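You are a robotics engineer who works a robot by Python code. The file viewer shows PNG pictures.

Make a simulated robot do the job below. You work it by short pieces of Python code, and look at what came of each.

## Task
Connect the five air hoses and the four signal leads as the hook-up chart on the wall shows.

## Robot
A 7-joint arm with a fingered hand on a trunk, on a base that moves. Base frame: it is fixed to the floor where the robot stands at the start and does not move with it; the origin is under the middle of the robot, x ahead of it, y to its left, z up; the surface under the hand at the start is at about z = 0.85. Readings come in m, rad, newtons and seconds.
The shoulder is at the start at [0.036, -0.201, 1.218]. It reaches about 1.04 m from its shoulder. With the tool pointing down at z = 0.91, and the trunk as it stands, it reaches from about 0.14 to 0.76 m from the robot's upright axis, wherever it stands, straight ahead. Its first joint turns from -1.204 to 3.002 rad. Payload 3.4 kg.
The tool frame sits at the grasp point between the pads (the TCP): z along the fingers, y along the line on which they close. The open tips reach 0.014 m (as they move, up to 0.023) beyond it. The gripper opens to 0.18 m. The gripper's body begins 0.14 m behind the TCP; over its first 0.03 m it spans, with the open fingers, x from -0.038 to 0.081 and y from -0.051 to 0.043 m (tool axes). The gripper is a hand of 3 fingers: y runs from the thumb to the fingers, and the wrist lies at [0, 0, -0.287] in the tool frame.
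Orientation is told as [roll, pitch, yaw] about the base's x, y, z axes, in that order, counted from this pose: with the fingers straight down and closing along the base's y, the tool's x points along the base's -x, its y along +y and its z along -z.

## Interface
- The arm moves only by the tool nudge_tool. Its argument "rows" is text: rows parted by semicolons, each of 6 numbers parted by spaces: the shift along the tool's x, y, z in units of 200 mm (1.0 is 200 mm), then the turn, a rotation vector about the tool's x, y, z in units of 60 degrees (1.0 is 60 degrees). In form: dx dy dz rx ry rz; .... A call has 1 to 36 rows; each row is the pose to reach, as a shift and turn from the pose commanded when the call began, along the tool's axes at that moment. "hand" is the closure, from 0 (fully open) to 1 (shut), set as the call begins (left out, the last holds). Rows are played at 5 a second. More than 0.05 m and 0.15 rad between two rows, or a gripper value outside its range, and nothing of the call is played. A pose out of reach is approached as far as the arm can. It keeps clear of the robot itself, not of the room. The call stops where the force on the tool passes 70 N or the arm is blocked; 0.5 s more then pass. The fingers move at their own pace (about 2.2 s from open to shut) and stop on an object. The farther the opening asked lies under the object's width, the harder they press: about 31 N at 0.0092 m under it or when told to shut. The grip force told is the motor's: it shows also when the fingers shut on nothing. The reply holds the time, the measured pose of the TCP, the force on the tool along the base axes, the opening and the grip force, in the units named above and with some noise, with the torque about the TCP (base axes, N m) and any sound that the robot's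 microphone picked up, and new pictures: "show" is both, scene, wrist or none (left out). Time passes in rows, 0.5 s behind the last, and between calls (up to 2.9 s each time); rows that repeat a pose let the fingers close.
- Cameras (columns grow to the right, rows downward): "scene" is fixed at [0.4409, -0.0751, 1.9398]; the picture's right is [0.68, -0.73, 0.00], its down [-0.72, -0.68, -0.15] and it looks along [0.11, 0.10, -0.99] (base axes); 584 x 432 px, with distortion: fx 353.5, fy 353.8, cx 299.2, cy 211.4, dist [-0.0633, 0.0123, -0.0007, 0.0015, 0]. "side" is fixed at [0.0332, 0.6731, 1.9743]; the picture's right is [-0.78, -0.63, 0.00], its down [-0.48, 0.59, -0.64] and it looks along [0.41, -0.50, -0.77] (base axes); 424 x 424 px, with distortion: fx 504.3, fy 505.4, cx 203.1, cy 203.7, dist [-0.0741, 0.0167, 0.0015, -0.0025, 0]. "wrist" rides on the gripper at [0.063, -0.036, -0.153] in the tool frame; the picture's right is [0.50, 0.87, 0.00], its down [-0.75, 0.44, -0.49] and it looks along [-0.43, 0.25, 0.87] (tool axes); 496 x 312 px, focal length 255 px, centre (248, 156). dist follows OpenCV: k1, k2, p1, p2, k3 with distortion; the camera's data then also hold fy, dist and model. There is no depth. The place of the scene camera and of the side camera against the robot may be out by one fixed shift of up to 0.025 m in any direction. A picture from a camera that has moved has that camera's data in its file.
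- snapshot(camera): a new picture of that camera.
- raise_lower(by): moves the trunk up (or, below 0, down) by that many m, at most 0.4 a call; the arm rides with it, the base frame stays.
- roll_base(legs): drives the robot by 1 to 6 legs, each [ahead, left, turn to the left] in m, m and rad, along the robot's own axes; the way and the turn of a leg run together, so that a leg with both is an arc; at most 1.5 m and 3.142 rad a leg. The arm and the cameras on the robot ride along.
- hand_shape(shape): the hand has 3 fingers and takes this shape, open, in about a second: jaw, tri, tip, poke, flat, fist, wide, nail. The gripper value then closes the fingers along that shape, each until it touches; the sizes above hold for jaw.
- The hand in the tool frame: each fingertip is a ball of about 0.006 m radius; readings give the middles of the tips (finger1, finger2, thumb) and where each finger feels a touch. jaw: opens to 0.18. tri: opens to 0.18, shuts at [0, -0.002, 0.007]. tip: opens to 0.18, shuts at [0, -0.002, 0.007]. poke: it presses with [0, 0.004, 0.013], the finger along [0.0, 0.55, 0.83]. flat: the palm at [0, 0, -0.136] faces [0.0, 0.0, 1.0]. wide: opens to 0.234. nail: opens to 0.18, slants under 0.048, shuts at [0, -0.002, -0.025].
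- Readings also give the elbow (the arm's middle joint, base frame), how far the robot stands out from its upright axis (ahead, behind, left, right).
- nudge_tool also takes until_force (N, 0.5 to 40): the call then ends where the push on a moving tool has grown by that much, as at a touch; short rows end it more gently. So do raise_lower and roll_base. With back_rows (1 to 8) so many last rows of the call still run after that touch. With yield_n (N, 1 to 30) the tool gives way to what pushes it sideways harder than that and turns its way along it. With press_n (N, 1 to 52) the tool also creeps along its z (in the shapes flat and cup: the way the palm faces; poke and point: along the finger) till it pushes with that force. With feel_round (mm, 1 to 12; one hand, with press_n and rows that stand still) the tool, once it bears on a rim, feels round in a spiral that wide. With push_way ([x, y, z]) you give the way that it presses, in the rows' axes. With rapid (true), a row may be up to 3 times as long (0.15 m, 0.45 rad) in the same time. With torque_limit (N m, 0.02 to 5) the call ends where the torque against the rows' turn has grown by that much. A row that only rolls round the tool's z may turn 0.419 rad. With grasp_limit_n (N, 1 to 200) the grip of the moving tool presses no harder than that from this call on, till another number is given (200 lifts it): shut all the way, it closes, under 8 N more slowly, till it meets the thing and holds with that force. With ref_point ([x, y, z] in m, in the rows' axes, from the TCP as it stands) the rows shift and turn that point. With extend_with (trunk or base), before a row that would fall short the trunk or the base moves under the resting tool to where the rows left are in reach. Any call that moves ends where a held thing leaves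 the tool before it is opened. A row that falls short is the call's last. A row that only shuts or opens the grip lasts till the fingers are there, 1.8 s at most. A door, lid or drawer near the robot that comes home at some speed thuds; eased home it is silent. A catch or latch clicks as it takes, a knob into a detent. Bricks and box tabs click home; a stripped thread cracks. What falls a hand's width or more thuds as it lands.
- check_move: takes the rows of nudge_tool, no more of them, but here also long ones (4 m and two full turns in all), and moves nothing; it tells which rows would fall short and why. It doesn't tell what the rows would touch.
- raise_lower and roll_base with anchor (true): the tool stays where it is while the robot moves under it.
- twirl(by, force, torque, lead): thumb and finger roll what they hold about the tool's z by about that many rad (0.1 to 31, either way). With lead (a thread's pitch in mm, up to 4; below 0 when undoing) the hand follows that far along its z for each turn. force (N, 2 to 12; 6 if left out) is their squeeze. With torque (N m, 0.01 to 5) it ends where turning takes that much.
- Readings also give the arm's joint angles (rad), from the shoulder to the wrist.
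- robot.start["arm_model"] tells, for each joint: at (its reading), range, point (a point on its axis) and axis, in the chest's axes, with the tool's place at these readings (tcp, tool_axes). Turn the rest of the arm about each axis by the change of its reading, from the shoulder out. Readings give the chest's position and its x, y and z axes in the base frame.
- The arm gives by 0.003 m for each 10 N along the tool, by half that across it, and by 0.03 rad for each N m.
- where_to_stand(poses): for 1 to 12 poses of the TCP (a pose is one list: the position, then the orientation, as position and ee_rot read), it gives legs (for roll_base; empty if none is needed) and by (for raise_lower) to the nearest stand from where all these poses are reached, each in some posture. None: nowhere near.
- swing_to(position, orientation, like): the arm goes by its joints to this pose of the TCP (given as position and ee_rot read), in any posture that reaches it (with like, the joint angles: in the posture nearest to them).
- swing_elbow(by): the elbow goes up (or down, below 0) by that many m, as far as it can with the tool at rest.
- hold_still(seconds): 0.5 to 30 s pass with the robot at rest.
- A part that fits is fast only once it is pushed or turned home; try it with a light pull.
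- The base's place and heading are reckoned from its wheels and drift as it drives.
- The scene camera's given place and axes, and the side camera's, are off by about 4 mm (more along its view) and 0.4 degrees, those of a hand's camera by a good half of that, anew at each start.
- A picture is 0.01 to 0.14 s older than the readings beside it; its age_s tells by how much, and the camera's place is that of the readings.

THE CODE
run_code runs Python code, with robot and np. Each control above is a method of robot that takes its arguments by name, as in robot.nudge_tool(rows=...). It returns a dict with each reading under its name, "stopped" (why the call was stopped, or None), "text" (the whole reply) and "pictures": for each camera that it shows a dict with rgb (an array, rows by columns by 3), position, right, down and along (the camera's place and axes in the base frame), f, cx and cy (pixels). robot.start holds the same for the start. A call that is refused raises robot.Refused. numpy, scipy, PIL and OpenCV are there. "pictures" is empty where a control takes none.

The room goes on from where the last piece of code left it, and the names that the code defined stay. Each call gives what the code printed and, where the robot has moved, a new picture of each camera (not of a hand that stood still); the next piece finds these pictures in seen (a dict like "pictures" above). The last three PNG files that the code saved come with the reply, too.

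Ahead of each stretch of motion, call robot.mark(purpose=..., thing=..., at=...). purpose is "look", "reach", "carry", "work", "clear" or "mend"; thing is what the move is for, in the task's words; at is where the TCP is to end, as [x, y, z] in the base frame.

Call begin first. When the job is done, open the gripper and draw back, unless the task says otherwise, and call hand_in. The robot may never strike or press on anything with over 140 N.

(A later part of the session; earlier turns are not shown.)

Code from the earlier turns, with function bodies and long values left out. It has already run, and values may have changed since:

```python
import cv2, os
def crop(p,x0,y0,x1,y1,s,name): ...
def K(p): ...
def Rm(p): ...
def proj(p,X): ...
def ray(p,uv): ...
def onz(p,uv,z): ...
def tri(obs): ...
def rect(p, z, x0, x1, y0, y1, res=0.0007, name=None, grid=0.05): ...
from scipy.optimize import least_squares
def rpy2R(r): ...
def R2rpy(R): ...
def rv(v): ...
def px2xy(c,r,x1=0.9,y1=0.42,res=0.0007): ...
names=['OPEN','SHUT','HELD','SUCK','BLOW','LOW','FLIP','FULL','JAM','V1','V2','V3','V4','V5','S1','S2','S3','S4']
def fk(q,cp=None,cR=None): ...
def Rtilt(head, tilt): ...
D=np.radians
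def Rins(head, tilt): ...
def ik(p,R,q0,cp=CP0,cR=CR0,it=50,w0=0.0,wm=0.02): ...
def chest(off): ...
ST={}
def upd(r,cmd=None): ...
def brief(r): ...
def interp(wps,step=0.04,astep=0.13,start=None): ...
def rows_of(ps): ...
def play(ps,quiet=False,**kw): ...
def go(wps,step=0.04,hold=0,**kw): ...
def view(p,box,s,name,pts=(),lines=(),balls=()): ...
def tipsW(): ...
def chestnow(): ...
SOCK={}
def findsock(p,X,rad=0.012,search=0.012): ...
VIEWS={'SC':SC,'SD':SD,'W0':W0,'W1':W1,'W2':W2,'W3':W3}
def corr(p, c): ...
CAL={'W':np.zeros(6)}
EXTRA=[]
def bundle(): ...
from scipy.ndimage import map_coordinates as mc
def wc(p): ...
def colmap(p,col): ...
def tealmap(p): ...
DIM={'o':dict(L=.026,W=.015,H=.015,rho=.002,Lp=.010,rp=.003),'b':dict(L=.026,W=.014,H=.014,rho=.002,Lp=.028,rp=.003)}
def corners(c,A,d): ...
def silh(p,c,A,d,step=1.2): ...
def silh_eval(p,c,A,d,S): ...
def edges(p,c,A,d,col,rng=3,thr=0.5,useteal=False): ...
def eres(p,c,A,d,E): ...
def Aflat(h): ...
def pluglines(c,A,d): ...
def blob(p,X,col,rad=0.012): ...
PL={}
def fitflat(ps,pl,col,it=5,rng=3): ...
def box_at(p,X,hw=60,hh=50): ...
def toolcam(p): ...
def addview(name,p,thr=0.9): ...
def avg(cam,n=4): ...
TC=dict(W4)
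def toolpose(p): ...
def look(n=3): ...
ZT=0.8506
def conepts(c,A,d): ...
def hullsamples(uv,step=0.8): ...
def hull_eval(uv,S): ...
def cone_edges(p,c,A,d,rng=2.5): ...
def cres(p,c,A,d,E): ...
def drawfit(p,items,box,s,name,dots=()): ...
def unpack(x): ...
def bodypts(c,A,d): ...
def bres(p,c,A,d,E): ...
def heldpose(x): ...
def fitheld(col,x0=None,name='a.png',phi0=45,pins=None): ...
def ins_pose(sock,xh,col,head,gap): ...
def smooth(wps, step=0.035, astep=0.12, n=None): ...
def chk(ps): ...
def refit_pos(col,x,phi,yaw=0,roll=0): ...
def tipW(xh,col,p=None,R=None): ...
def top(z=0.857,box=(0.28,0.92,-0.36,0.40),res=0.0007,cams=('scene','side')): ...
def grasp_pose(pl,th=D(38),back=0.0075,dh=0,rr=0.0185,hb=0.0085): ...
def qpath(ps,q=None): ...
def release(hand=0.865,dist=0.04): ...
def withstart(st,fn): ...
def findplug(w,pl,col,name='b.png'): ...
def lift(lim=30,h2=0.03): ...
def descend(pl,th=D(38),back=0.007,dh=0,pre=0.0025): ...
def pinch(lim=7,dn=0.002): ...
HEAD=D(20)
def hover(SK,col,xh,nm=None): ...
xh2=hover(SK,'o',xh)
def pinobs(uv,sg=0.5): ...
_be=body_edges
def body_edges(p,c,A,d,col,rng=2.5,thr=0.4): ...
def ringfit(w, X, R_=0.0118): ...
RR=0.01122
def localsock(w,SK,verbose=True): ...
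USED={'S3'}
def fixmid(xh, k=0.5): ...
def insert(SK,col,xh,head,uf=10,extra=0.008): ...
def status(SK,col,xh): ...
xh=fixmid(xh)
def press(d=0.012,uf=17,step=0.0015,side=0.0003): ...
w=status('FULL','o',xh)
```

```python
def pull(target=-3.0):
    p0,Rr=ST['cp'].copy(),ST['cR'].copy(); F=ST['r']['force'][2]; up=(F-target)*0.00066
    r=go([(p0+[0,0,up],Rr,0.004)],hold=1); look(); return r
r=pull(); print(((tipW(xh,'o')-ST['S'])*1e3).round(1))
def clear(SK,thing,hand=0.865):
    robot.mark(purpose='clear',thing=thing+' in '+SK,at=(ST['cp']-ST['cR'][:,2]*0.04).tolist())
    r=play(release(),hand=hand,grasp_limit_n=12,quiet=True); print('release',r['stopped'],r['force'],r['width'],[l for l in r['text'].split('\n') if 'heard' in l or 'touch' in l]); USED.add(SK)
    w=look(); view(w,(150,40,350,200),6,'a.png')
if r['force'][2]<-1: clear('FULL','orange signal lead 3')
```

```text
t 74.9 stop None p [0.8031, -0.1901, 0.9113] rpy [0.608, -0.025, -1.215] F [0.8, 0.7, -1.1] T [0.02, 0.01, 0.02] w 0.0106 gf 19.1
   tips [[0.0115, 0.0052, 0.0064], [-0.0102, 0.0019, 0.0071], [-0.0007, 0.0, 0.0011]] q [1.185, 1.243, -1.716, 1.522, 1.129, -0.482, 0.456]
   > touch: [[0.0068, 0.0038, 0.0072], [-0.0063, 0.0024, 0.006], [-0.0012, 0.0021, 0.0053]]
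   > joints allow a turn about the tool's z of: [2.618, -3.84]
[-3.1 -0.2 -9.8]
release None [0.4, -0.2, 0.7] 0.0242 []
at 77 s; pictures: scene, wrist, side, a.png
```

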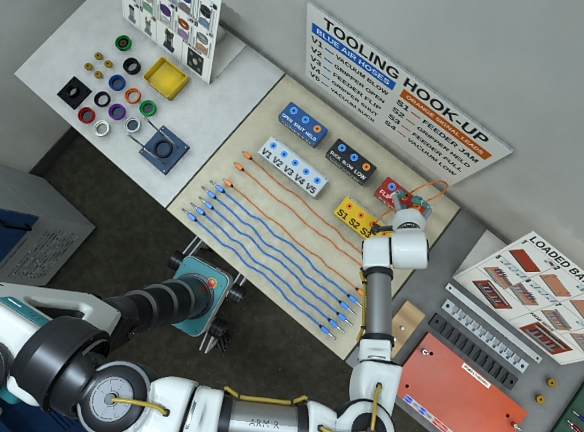

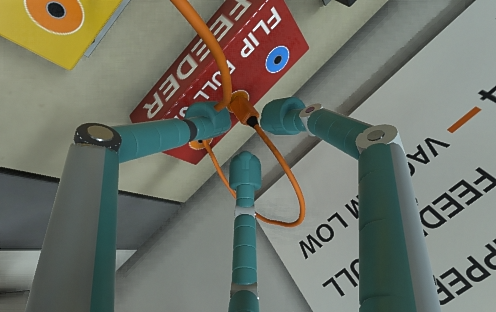

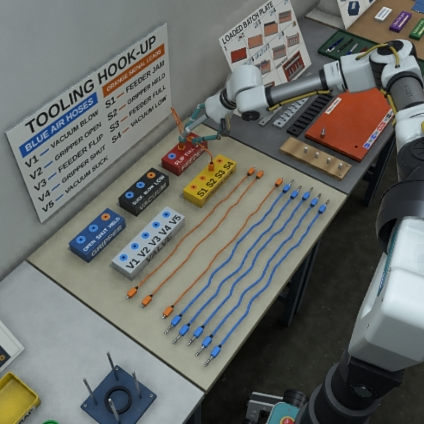

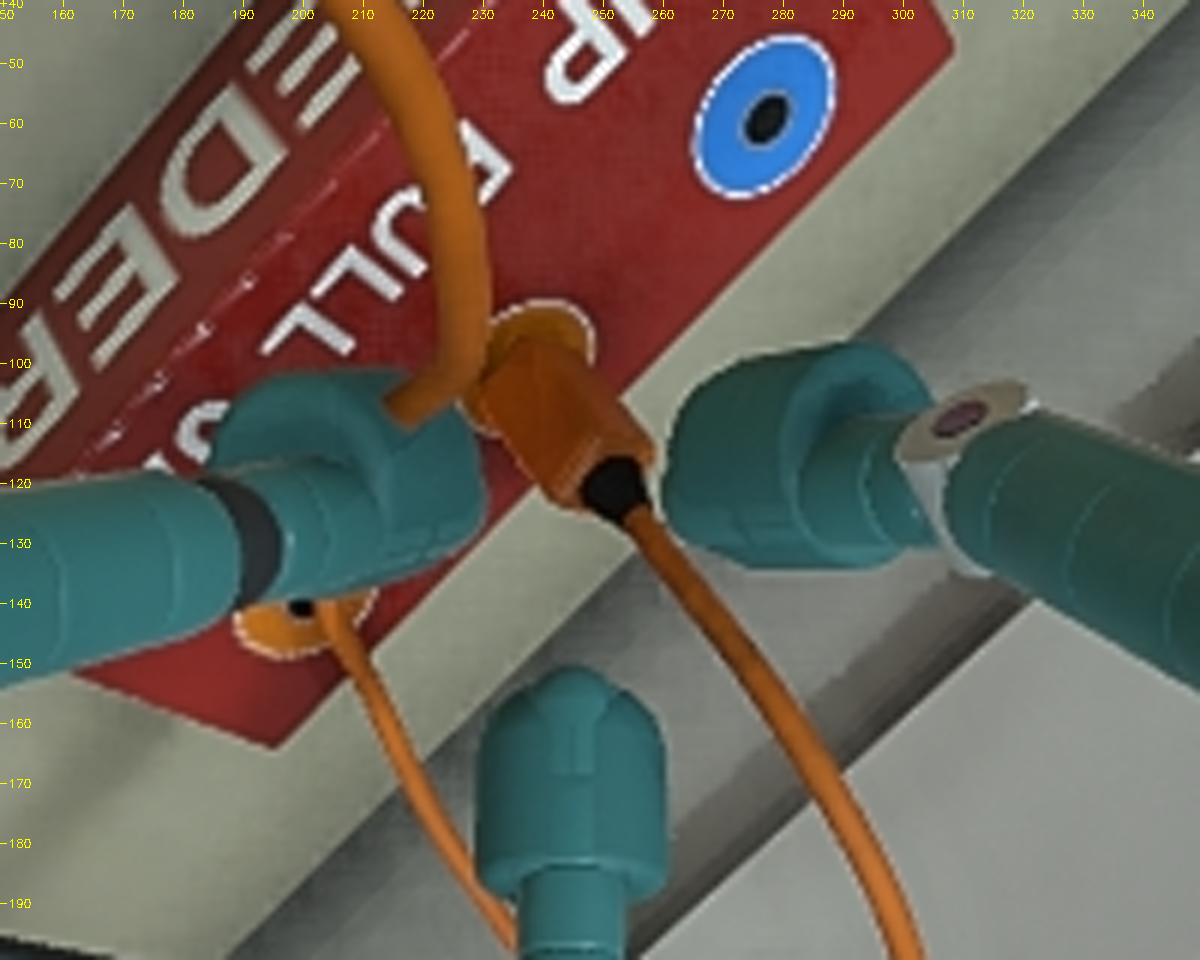

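```python
def Mpose(M,head,th=D(38),rr=0.0185):
    R=Rtilt(head,th); return np.array(M,float)-R@np.array([0.0002,rr/2,0.007]),R
H2=D(-87.3+16)
wb=Mpose([0.5720,-0.2475,ZT+0.0095],H2)
robot.mark(purpose='reach',thing='orange signal lead 2, right plug',at=grasp_pose([0.571,-0.272,D(-68)])[0].tolist())
hv=wb[0]-wb[1][:,2]*0.02+[0,0,0.018]
ps=smooth([(ST['cp']+[-0.03,-0.01,0.14],ST['cR']),(hv+[0.0,0.0,0.17],wb[1]),(hv,wb[1])]); print(len(ps)); chk(ps)
r=play(ps+[ps[-1]]); w=look()
PL['o2R']=findplug(w,PL['o2R'],'o'); PL['o1R']=findplug(w,PL['o1R'],'o',name=None); top()
```

```text
19
every row is in reach
fingertips at the last pose, as now bent (base frame): [[0.553, -0.241, 0.893], [0.584, -0.23, 0.893], [0.575, -0.256, 0.91]]
t 82.3 stop None p [0.5705, -0.2378, 0.9055] rpy [-0.659, -0.003, 0.325] F [0.5, -0.2, 0.3] T [0.01, -0.03, 0.01] w 0.0249 gf 0.0
   tips [[0.0159, 0.0091, 0.0072], [-0.0174, 0.0096, 0.0074], [-0.0002, -0.0189, 0.0078]] q [1.237, 1.241, -1.967, 2.061, 0.691, -1.573, -0.545]
   > joints allow a turn about the tool's z of: [3.665, -2.618]
plug [ 0.5735 -0.27   -1.5224] deg -87.2 n 109 rms 0.21
blob [ 0.6009 -0.2623  0.8576]
plug [ 0.6017 -0.2643 -1.5377] deg -88.1 n 113 rms 0.21
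at 82 s; pictures: scene, wrist, side, b.png, t1.png, t2.png
```

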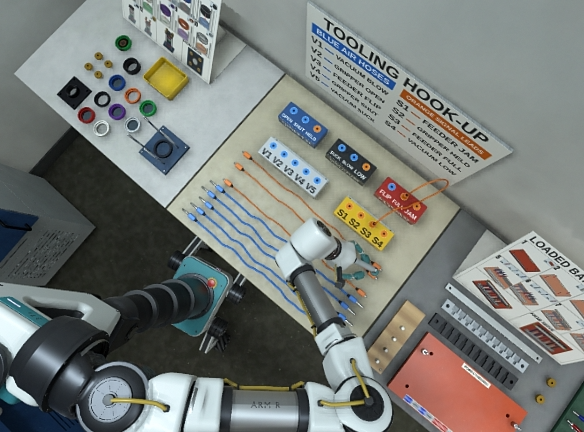

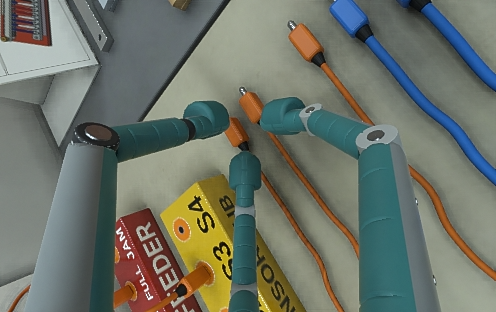

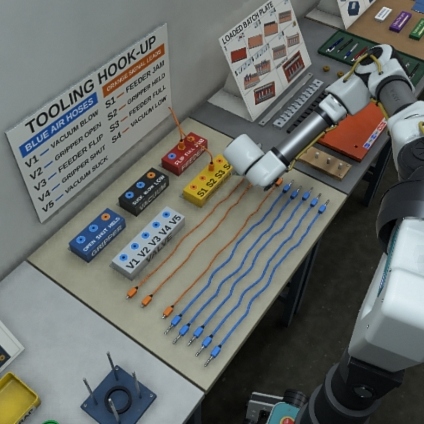

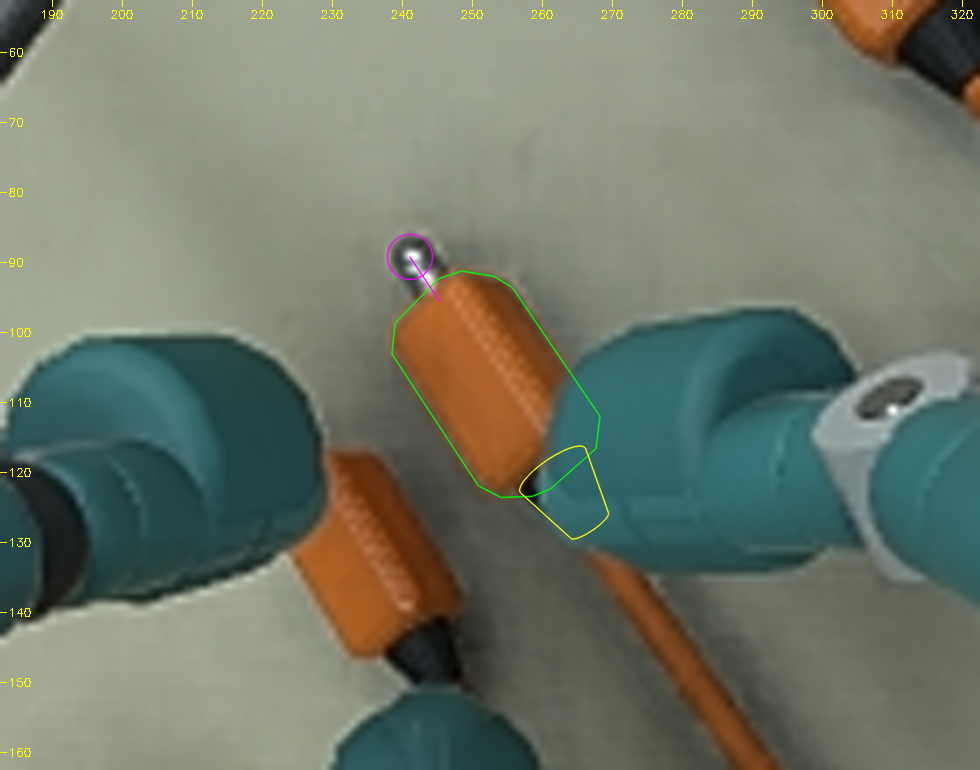

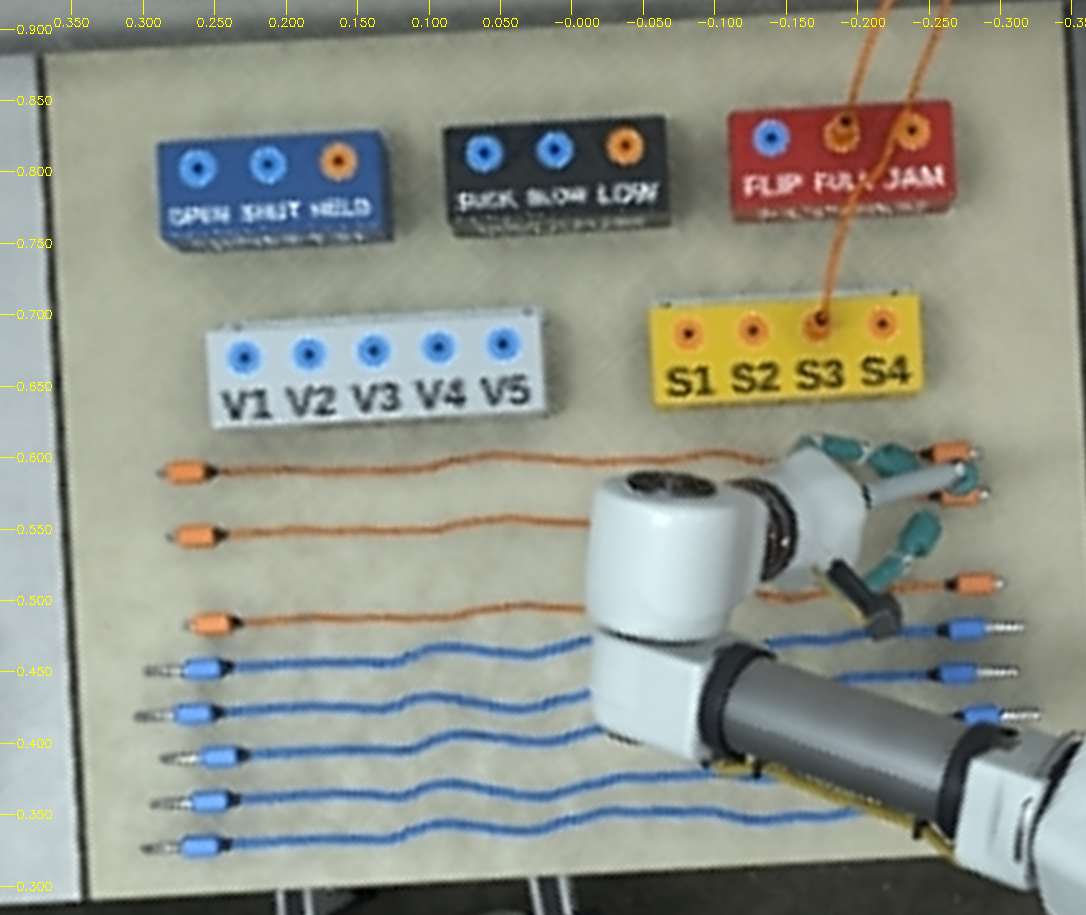

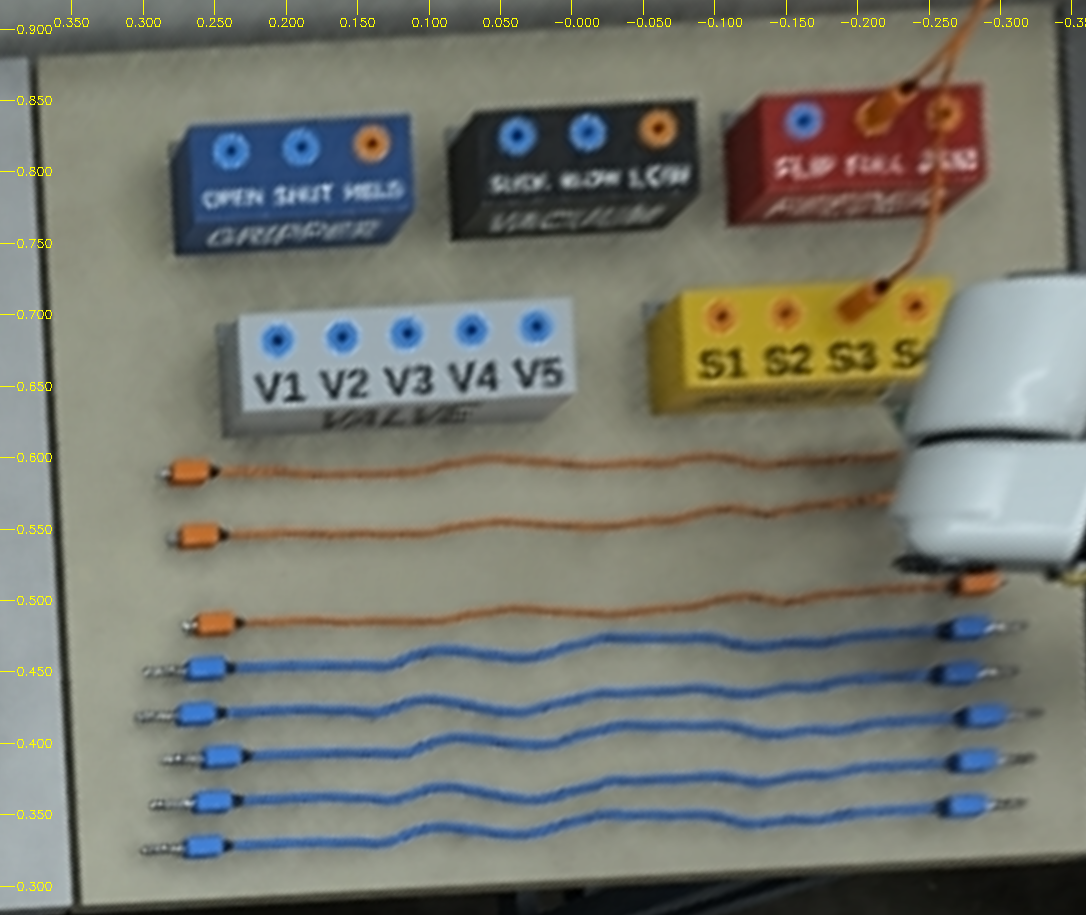

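```python
wb=Mpose([0.5712,-0.2485,ZT+0.0095],H2); wc_=Mpose([0.552,-0.2545,ZT+0.0095],H2)
r=go([wb+(0.012,),wc_+(0.006,)],until_force=6)
w=look(); print([t.round(4) for t in tipsW()])
PL['o2R']=findplug(w,[0.567,-0.269,D(-72)],'o')
```

```text
t 85.1 stop None p [0.554, -0.2587, 0.8706] rpy [-0.659, -0.004, 0.325] F [0.5, -0.3, 1.1] T [0.01, -0.02, 0.02] w 0.0249 gf 0.1
   tips [[0.0159, 0.0091, 0.0072], [-0.0176, 0.0084, 0.0065], [-0.0002, -0.0189, 0.0078]] q [1.164, 1.255, -1.988, 2.023, 0.625, -1.496, -0.517]
   > joints allow a turn about the tool's z of: [3.665, -2.618]
[array([ 0.5386, -0.2609,  0.8599]), array([ 0.5703, -0.2503,  0.861 ]), array([ 0.5609, -0.2771,  0.8766])]
blob [ 0.5606 -0.2706  0.8576]
plug [ 0.5612 -0.2715 -1.5036] deg -86.1 n 135 rms 0.21
at 85 s; pictures: scene, wrist, side, b.png
```

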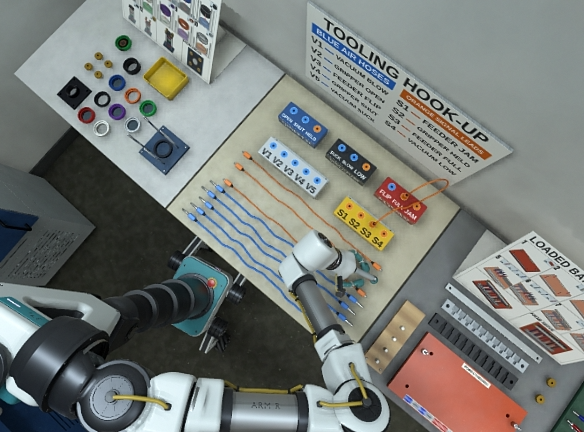

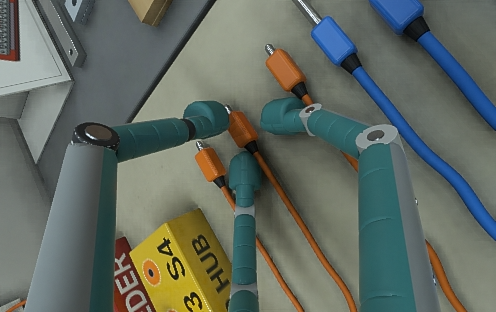

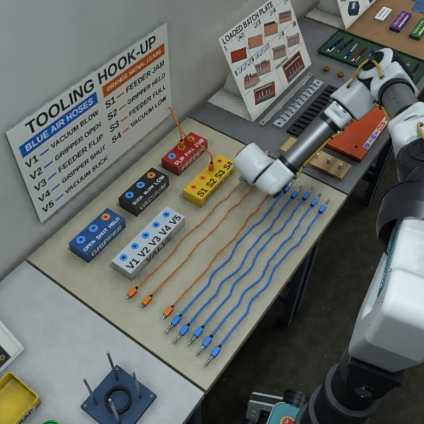

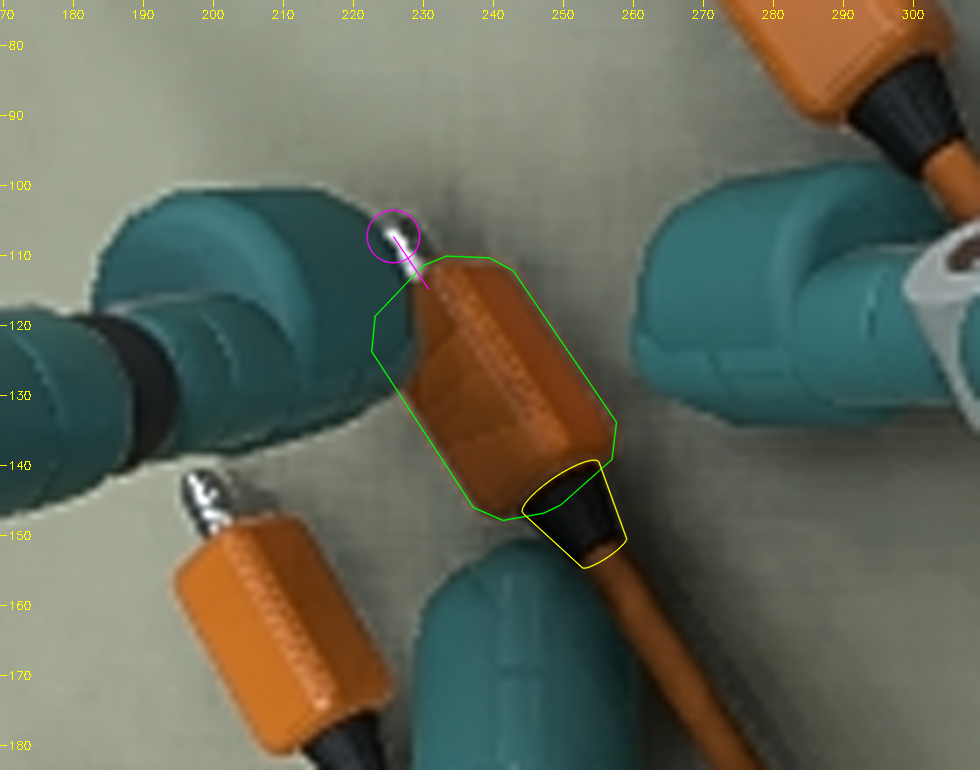

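```python
def slidein(pl,th=D(38),back=0.007,pre=0.0025):
    gp,gR=grasp_pose(pl,th,back); a=np.array([np.cos(pl[2]),np.sin(pl[2]),0])
    r=go([(gp-a*0.004+[0,0,0.002],gR,0.006),(gp-[0,0,pre],gR,0.003)])
    w=look(); print('TCP err',((ST['p']-gp)*1e3).round(1),'tips h',[round(float(t[2]-ZT)*1e3,1) for t in tipsW()]); return w
def lift(col,xh,dirv=None):
    p0,Rr=ST['cp'].copy(),ST['cR'].copy(); b=-np.r_[Rr[:2,2],0]; b/=np.linalg.norm(b); b=b if dirv is None else np.array(dirv)
    r=play([(p0+[0,0,h],Rr) for h in (0.006,0.014,0.022)],quiet=True)
    if r['stopped']: brief(r); look(); return None
    p0=ST['cp'].copy(); r=play([(p0+[0,0,h]+b*h*0.7,Rr) for h in (0.006,0.012)],grasp_limit_n=12,quiet=True)
    if r['stopped']: brief(r); look(); return None
    p0=ST['cp'].copy(); r=play([(p0+[0,0,h]+b*h*0.7,Rr) for h in (0.008,0.016)],grasp_limit_n=19); look()
    if r['stopped']: return None
    x=xh.copy(); x[3]+=D(8); return fitheld(col,x,name='c.png')
w=slidein(PL['o2R']); view(w,(180,80,320,200),8,'a.png',balls=[(t,0.006) for t in tipsW()])
w=pinch(); xh=fitheld('o',phi0=40,name='b.png')
```

```text
t 86.5 stop None p [0.5592, -0.2635, 0.8676] rpy [-0.672, 0.001, 0.069] F [-0.5, 0.5, 3.5] T [0.03, 0.0, 0.01] w 0.025 gf 0.0
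   tips [[0.0155, 0.0078, 0.0069], [-0.0159, 0.0082, 0.0065], [-0.0002, -0.0189, 0.0078]] q [1.166, 1.171, -1.915, 1.894, 0.824, -1.576, -0.4]
   > touch: [[0.0135, 0.0109, 0.0141], [-0.0142, 0.0115, 0.0141], -]
   > joints allow a turn about the tool's z of: [3.491, -2.618]
TCP err [-1.2  2.1 -0.8] tips h [8.6, 8.7, 24.5]
t 87.8 stop None p [0.561, -0.2644, 0.867] rpy [-0.673, 0.002, 0.07] F [-0.8, 0.1, 4.4] T [-0.11, -0.01, -0.03] w 0.0149 gf 7.3
   tips [[0.0114, 0.0049, 0.0073], [-0.0111, 0.0058, 0.0081], [0.0003, -0.0106, 0.006]] q [1.162, 1.168, -1.916, 1.887, 0.82, -1.574, -0.4]
   > mean force: [-0.35, 0.27, 3.61]
   > touch: [[0.0066, 0.0054, 0.0078], [-0.0071, 0.0044, 0.0066], [0.0004, -0.0109, 0.0116]]
   > joints allow a turn about the tool's z of: [3.491, -2.618]
tips h [9.2, 8.0, 19.9]
held: phi 40.8 yaw -1.8 roll 0.0 sd [0.9 0.4 0.8] tips in plug frame mm [[-5.7, -11.2, 0.9], [-6.6, 11.2, -0.3], [4.8, 0.2, 12.0]] n 53 22 rms 0.43
at 88 s; pictures: scene, wrist, side, a.png, b.png
```

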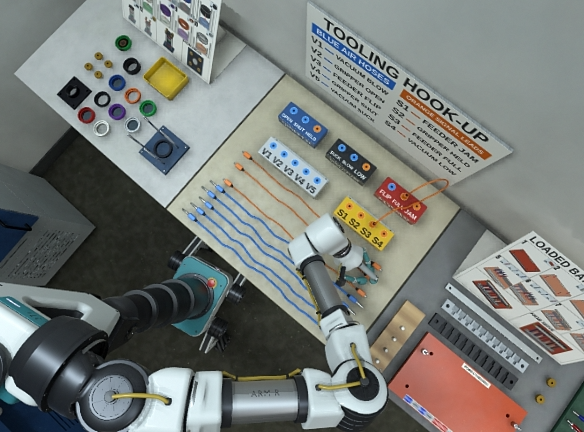

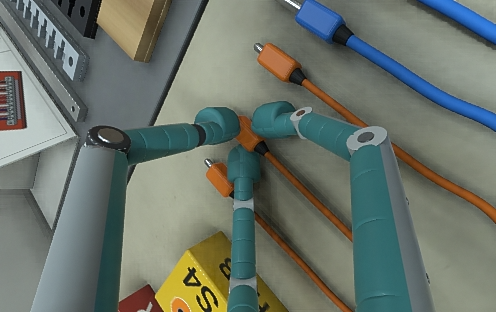

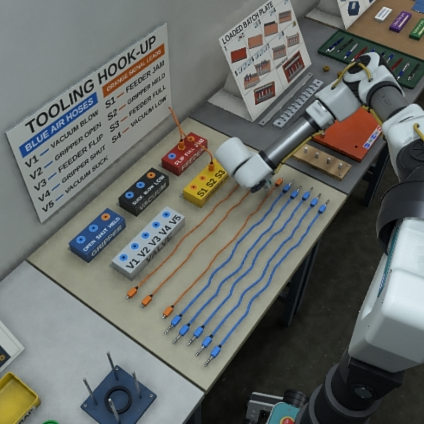

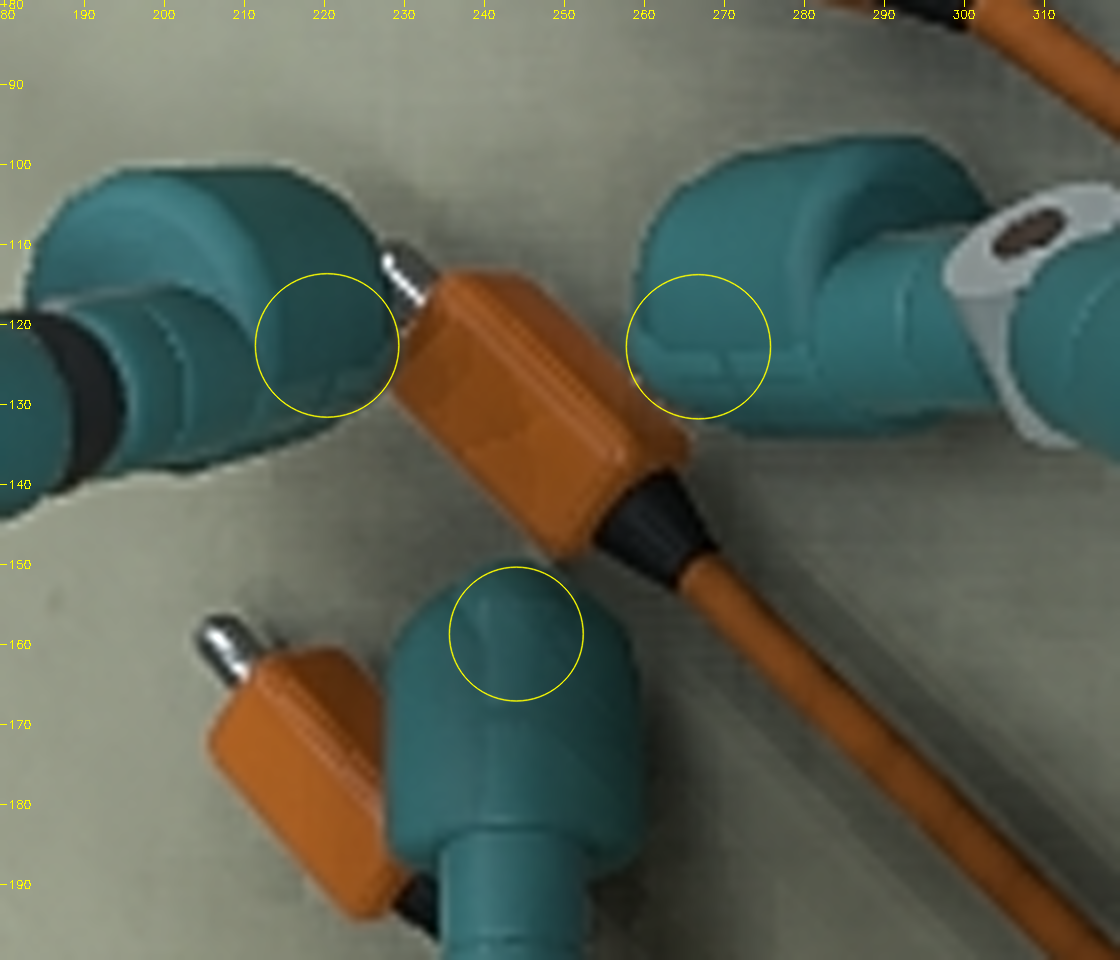

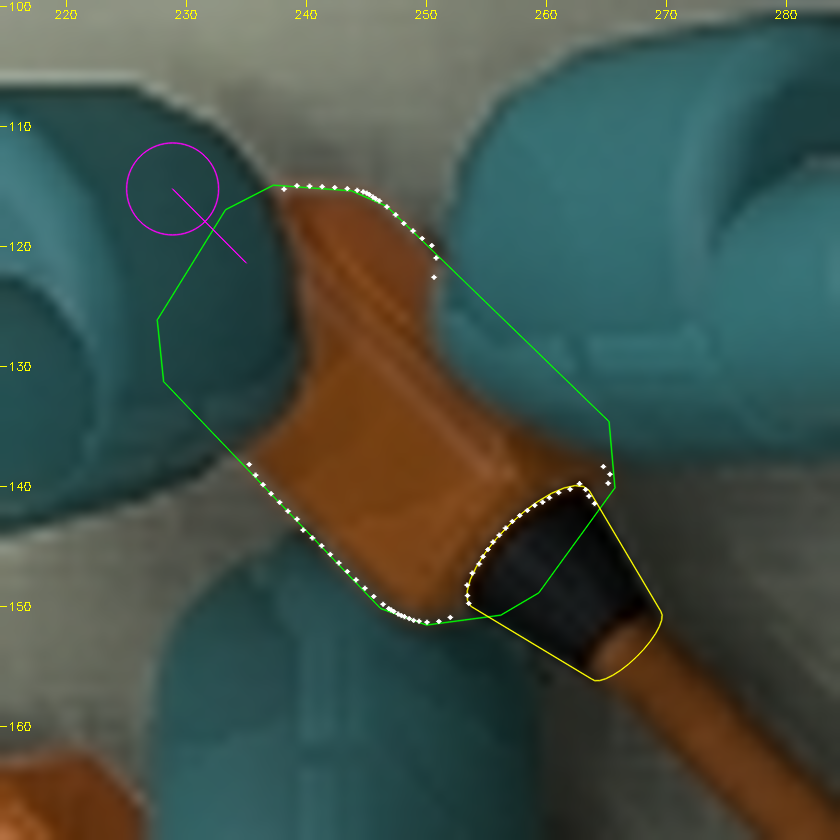

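```python
SK='S1'; HEAD=D(12)
robot.mark(purpose='carry',thing='orange signal lead 2, right plug to S1',at=(SOCK[SK]+[-0.008,0,0.02]).tolist())
xh=lift('o',xh)
def carry(SK,col,xh,head,c1=(0,0,0.06),c2=(-0.02,0,0.05),gap=0.026,dphi=2):
    x=xh.copy(); x[3]+=D(dphi); x[4:]=0; ip,iR=ins_pose(SOCK[SK],x,col,head,gap)
    ps=smooth([(ST['cp']+c1,ST['cR']),(ip+c2,iR),(ip,iR)])
    t=robot.check_move(rows=rows_of(ps[::len(ps)//30+1][:-1]+[ps[-1]]))['text']
    if not t.startswith('every row'): print(t); return None
    r=play(ps+[ps[-1]]); return hover(SK,col,xh)
if xh is not None: xh2=carry(SK,'o',xh,HEAD)
```

```text
t 91.1 stop None p [0.5602, -0.2462, 0.9149] rpy [-0.669, 0.003, 0.072] F [0.0, 0.0, 0.1] T [0.03, 0.01, 0.0] w 0.0134 gf 18.9
   tips [[0.0092, 0.0049, 0.0061], [-0.0095, 0.0063, 0.0057], [0.0005, -0.0047, 0.0037]] q [1.248, 1.199, -1.897, 1.998, 0.876, -1.681, -0.401]
   > touch: [[0.0068, 0.0057, 0.0057], [-0.0077, 0.0063, 0.0056], [0.0004, -0.0022, 0.0069]]
   > joints allow a turn about the tool's z of: [3.491, -2.618]
held: phi 51.1 yaw 0.1 roll 0.1 sd [1.9 0.4 0.9] tips in plug frame mm [[-6.7, -9.4, 2.8], [-7.9, 9.3, 1.9], [-2.5, -0.7, 11.8]] n 32 42 rms 0.25
t 95.1 stop None p [0.6666, -0.0839, 0.947] rpy [0.641, 0.003, -1.368] F [0.4, -0.3, 0.0] T [0.01, 0.01, 0.02] w 0.0112 gf 18.6
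   tips [[0.0092, 0.0049, 0.0061], [-0.0095, 0.0063, 0.0057], [-0.0005, -0.0056, 0.0047]] q [1.033, 1.403, -1.691, 2.098, 0.396, -0.763, 1.325]
   > touch: [[0.0072, 0.0043, 0.0056], [-0.0075, 0.0067, 0.0057], [-0.0004, -0.0013, 0.0077]]
   > joints allow a turn about the tool's z of: [1.745, -4.538]
W19  SUCK:0.98(2.2,1.9) BLOW:0.98(2.0,1.5) S1:0.95(1.2,0.8) S4:0.96(1.0,0.1)
held: phi 59.6 yaw 0.4 roll 0.1 sd [1.9 0.4 0.9] tips in plug frame mm [[-6.9, -9.4, 3.5], [-7.8, 9.3, 2.4], [-2.7, 0.3, 13.2]] n 29 46 rms 0.31
at 95 s; pictures: scene, wrist, side, c.png, a.png, b.png
```

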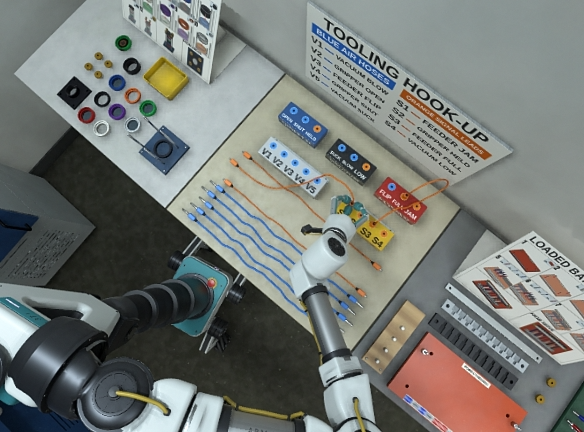

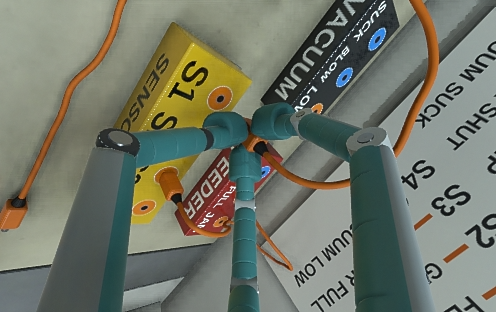

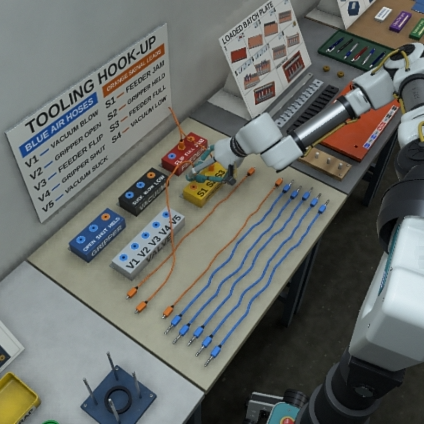

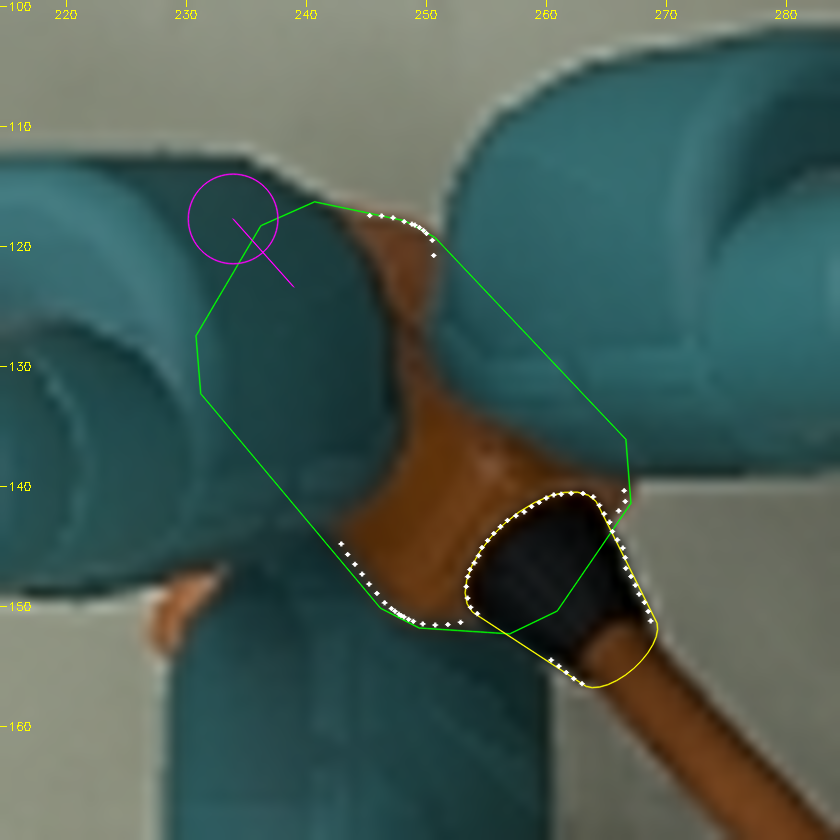

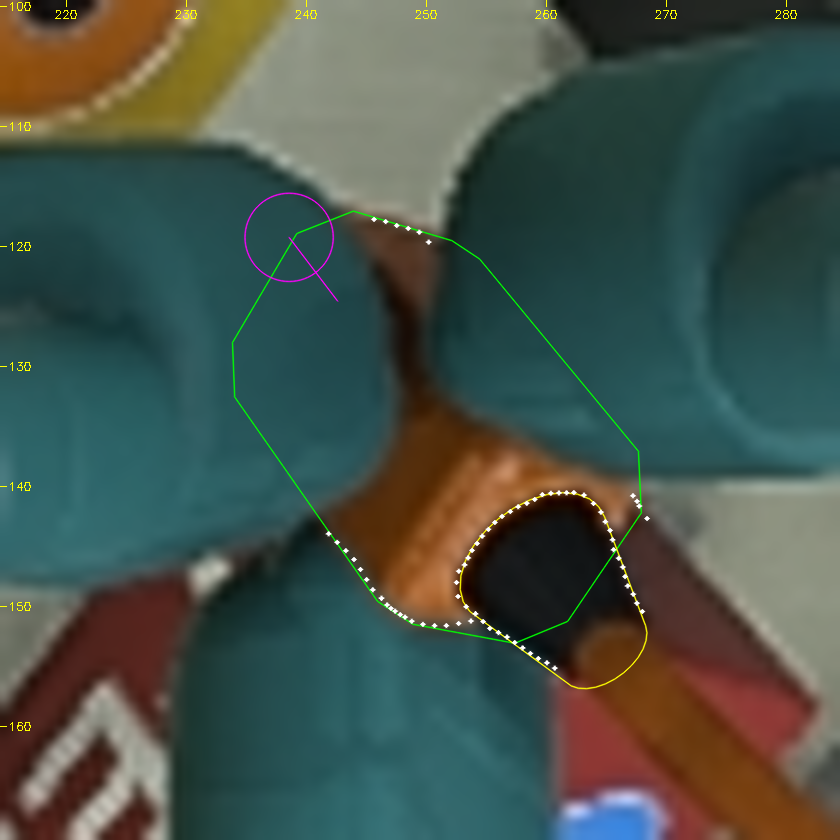

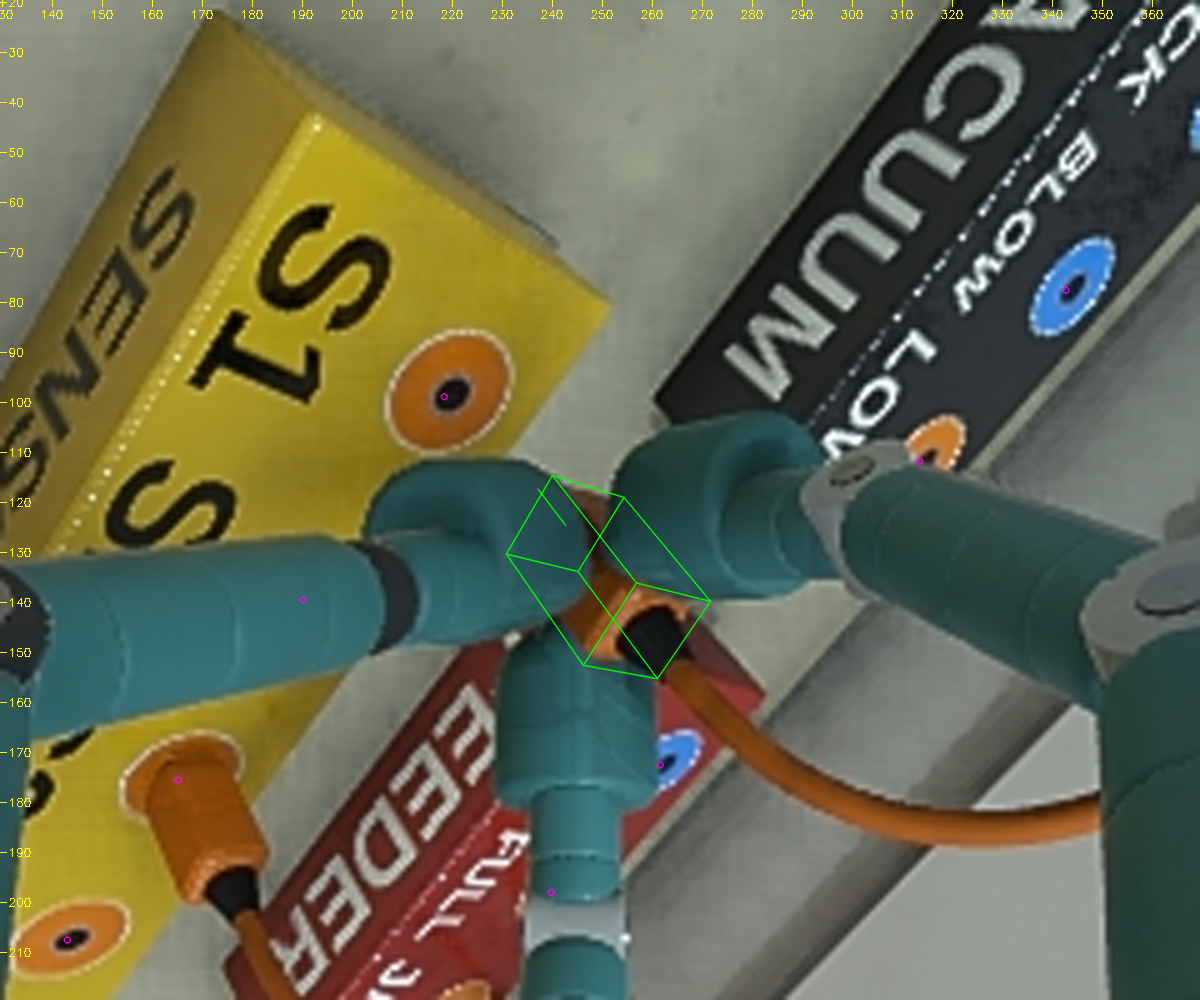

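```python
def depth(col,xh): return (ST['S']-tipW(xh,col))[2]
def heard(r): return [l for l in r['text'].split('\n') if 'heard' in l]
xh=fixmid(xh2); w=insert(SK,'o',xh,HEAD,uf=9)
if depth('o',xh)>0.004 and not heard(ST['r']):
    r=press(side=0); w=status(SK,'o',xh)
```

```text
ring S1 [-0.   1.1  0.9] 11.33 71
tip-S at hover [ 2.3 -0.  25.8]
t 98.0 stop stopped in row 11: the force on the tool changed by as much as was asked; the commanded pose now lies on the row's line, as far along as the tool got p [0.6708, -0.0826, 0.9163] rpy [0.534, 0.007, -1.358] F [0.7, 0.4, 3.1] T [0.0, -0.02, 0.04] w 0.0114 gf 19.0
   tips [[0.0105, 0.0077, 0.0056], [-0.0093, 0.0071, 0.0058], [-0.0004, -0.0039, 0.0046]] q [1.054, 1.337, -1.688, 2.023, 0.59, -0.785, 1.185]
   > touch: [[0.0076, 0.0069, 0.0057], [-0.0067, 0.0073, 0.0056], [-0.0004, 0.0003, 0.0076]]
   > joints allow a turn about the tool's z of: [1.92, -4.363]
   > stopped in row 11: the force on the tool changed by as much as was asked; the commanded pose now lies on the row's line, as far along as the tool got
tip-S [ 2.  -0.7 -7.7] by this view [ 2.9 -0.3 -6.6]
t 100.2 stop None p [0.6701, -0.0819, 0.9136] rpy [0.546, 0.005, -1.357] F [-2.3, -1.3, 17.6] T [0.03, -0.12, 0.0] w 0.0132 gf 18.9
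   tips [[0.0097, 0.0082, 0.0065], [-0.01, 0.0084, 0.0048], [0.0005, -0.0027, 0.0041]] q [1.038, 1.332, -1.686, 2.012, 0.562, -0.771, 1.204]
   > touch: [[0.007, 0.0081, 0.0053], [-0.0076, 0.0079, 0.0046], [-0.0003, 0.0002, 0.0076]]
   > joints allow a turn about the tool's z of: [1.92, -4.538]
tip-S [ 1.8  0.7 -9.7] by this view [ 2.9  0.7 -8.6]
at 100 s; pictures: scene, wrist, side, b.png
```

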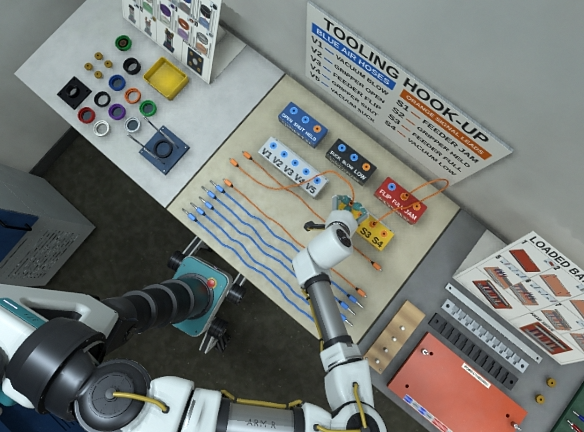

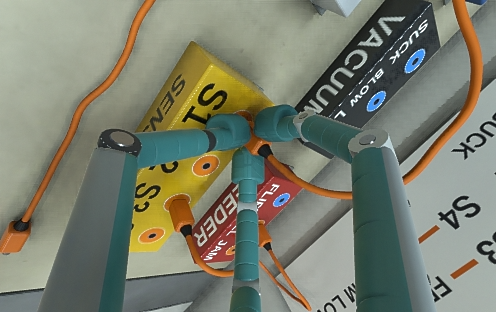

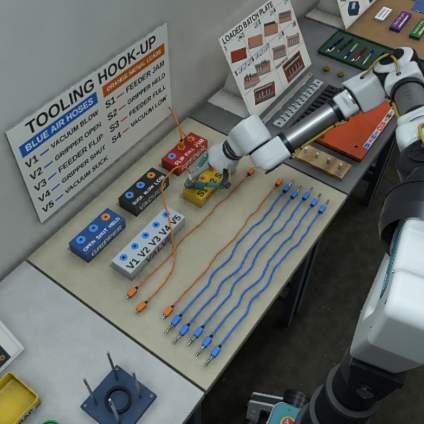

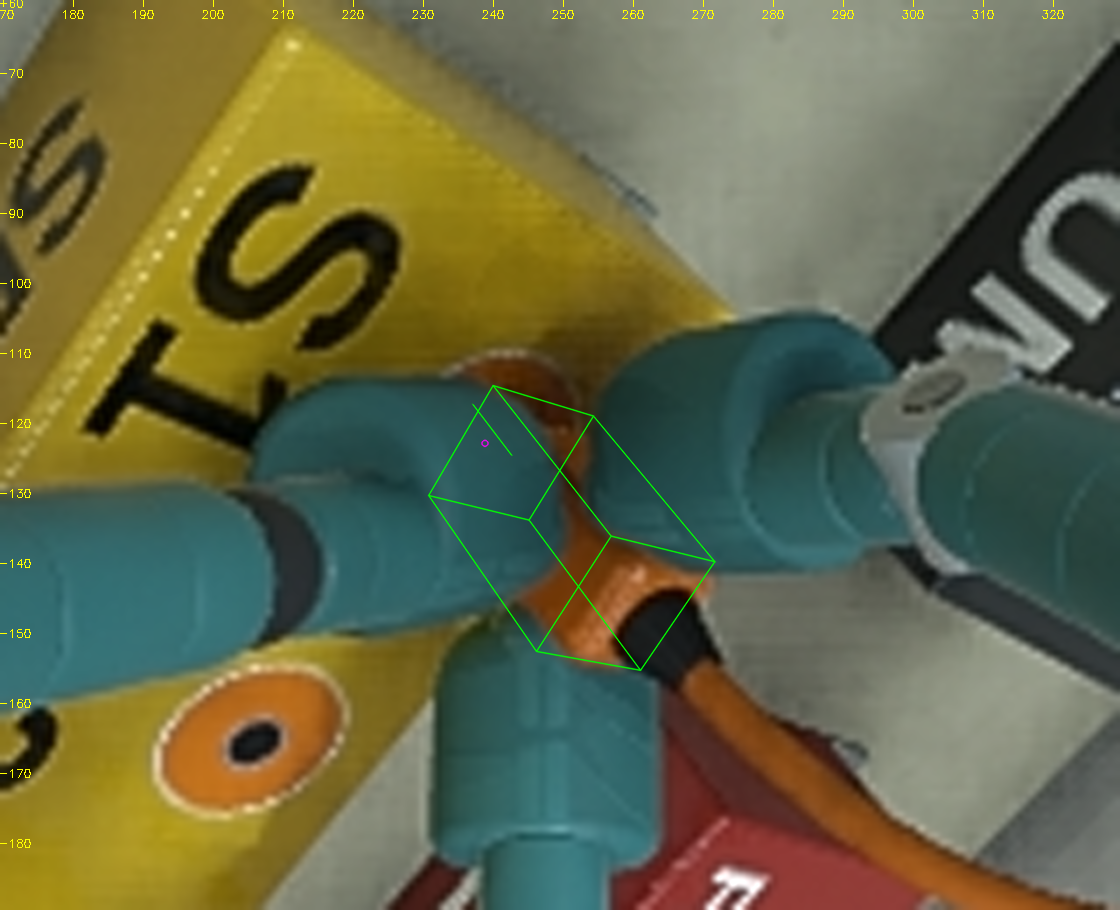

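```python
def lean(SK,col,xh):
    w=look(4); S2=localsock(w,SK); x=fitheld(col,xh,name='a.png'); x=fixmid(x); c,A=heldpose(x)
    rear=ST['p']+ST['R']@x[:3]; print('rear-S',((rear-S2)*1e3).round(1),'axis',(ST['R']@A[:,0]).round(3),'tip-S',((tipW(x,col)-S2)*1e3).round(1)); return x,rear-S2
x3,e=lean(SK,'o',xh)
```

```text
ring S2 [-1.1  1.1 -0.2] 11.19 66
held: phi 51.2 yaw -0.3 roll -0.4 sd [1.2 0.5 0.9] tips in plug frame mm [[-5.6, -9.8, 1.4], [-7.2, 9.9, 2.5], [-0.7, -0.7, 11.5]] n 37 47 rms 0.51
rear-S [ 4.4  1.1 29.6] axis [-0.132 -0.018 -0.991] tip-S [-0.3  0.4 -6.1]
at 100 s; pictures: a.png
```

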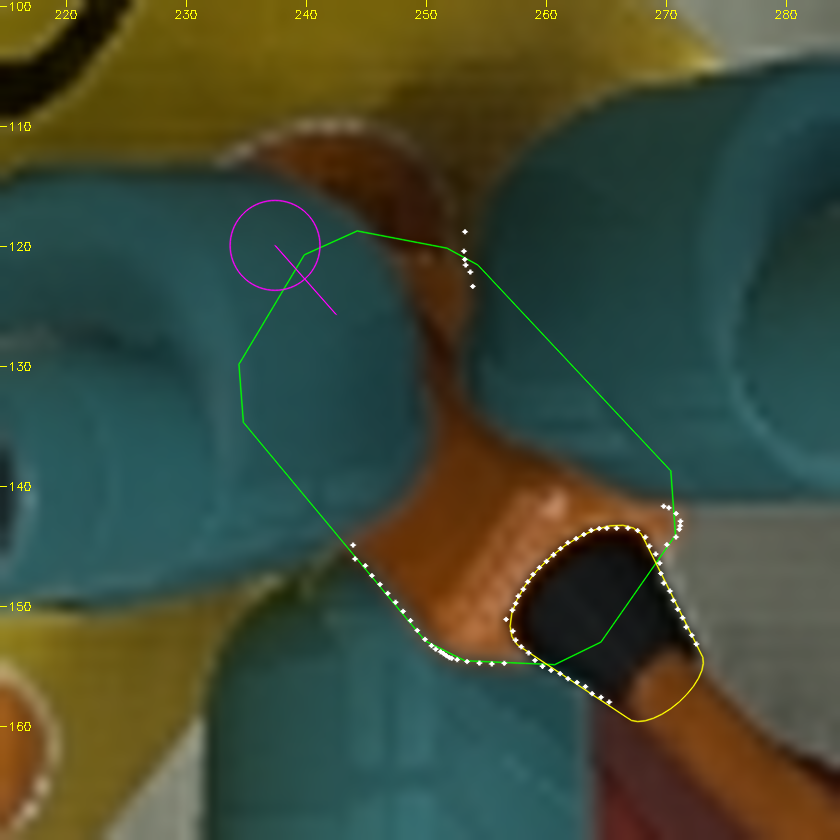

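```python
p0,Rr=ST['cp'].copy(),ST['cR'].copy(); d_=-np.r_[e[:2],0]*0.9
r=go([(p0+d_+[0,0,0.002],Rr,0.002),(p0+d_+[0,0,-0.003],Rr,0.002)],until_force=8)
x3,e=lean(SK,'o',x3)
```

```text
t 102.1 stop None p [0.6672, -0.0831, 0.9045] rpy [0.538, 0.007, -1.358] F [-0.9, -0.4, 9.8] T [0.02, -0.11, 0.03] w 0.0137 gf 18.7
   tips [[0.0101, 0.0043, 0.0052], [-0.0098, 0.0056, 0.0048], [0.0004, 0.0019, 0.0009]] q [1.021, 1.332, -1.688, 2.009, 0.545, -0.763, 1.216]
   > touch: [[0.0066, 0.0053, 0.0063], [-0.0069, 0.0054, 0.0047], [0.0002, 0.0042, 0.0028]]
   > joints allow a turn about the tool's z of: [1.92, -4.538]
   > heard: snap
  ring S2 [-0.9  1.1 -0. ] 11.21 69
held: phi 57.1 yaw 0.3 roll 0.3 sd [0.9 0.6 0.8] tips in plug frame mm [[0.4, -10.0, 6.0], [-0.5, 9.9, 5.1], [-1.8, -0.2, 10.3]] n 42 46 rms 0.44
rear-S [ 0.5 -0.  25.8] axis [-0.035 -0.008 -0.999] tip-S [ -0.7  -0.3 -10.2]
at 102 s; pictures: scene, wrist, side, a.png
```

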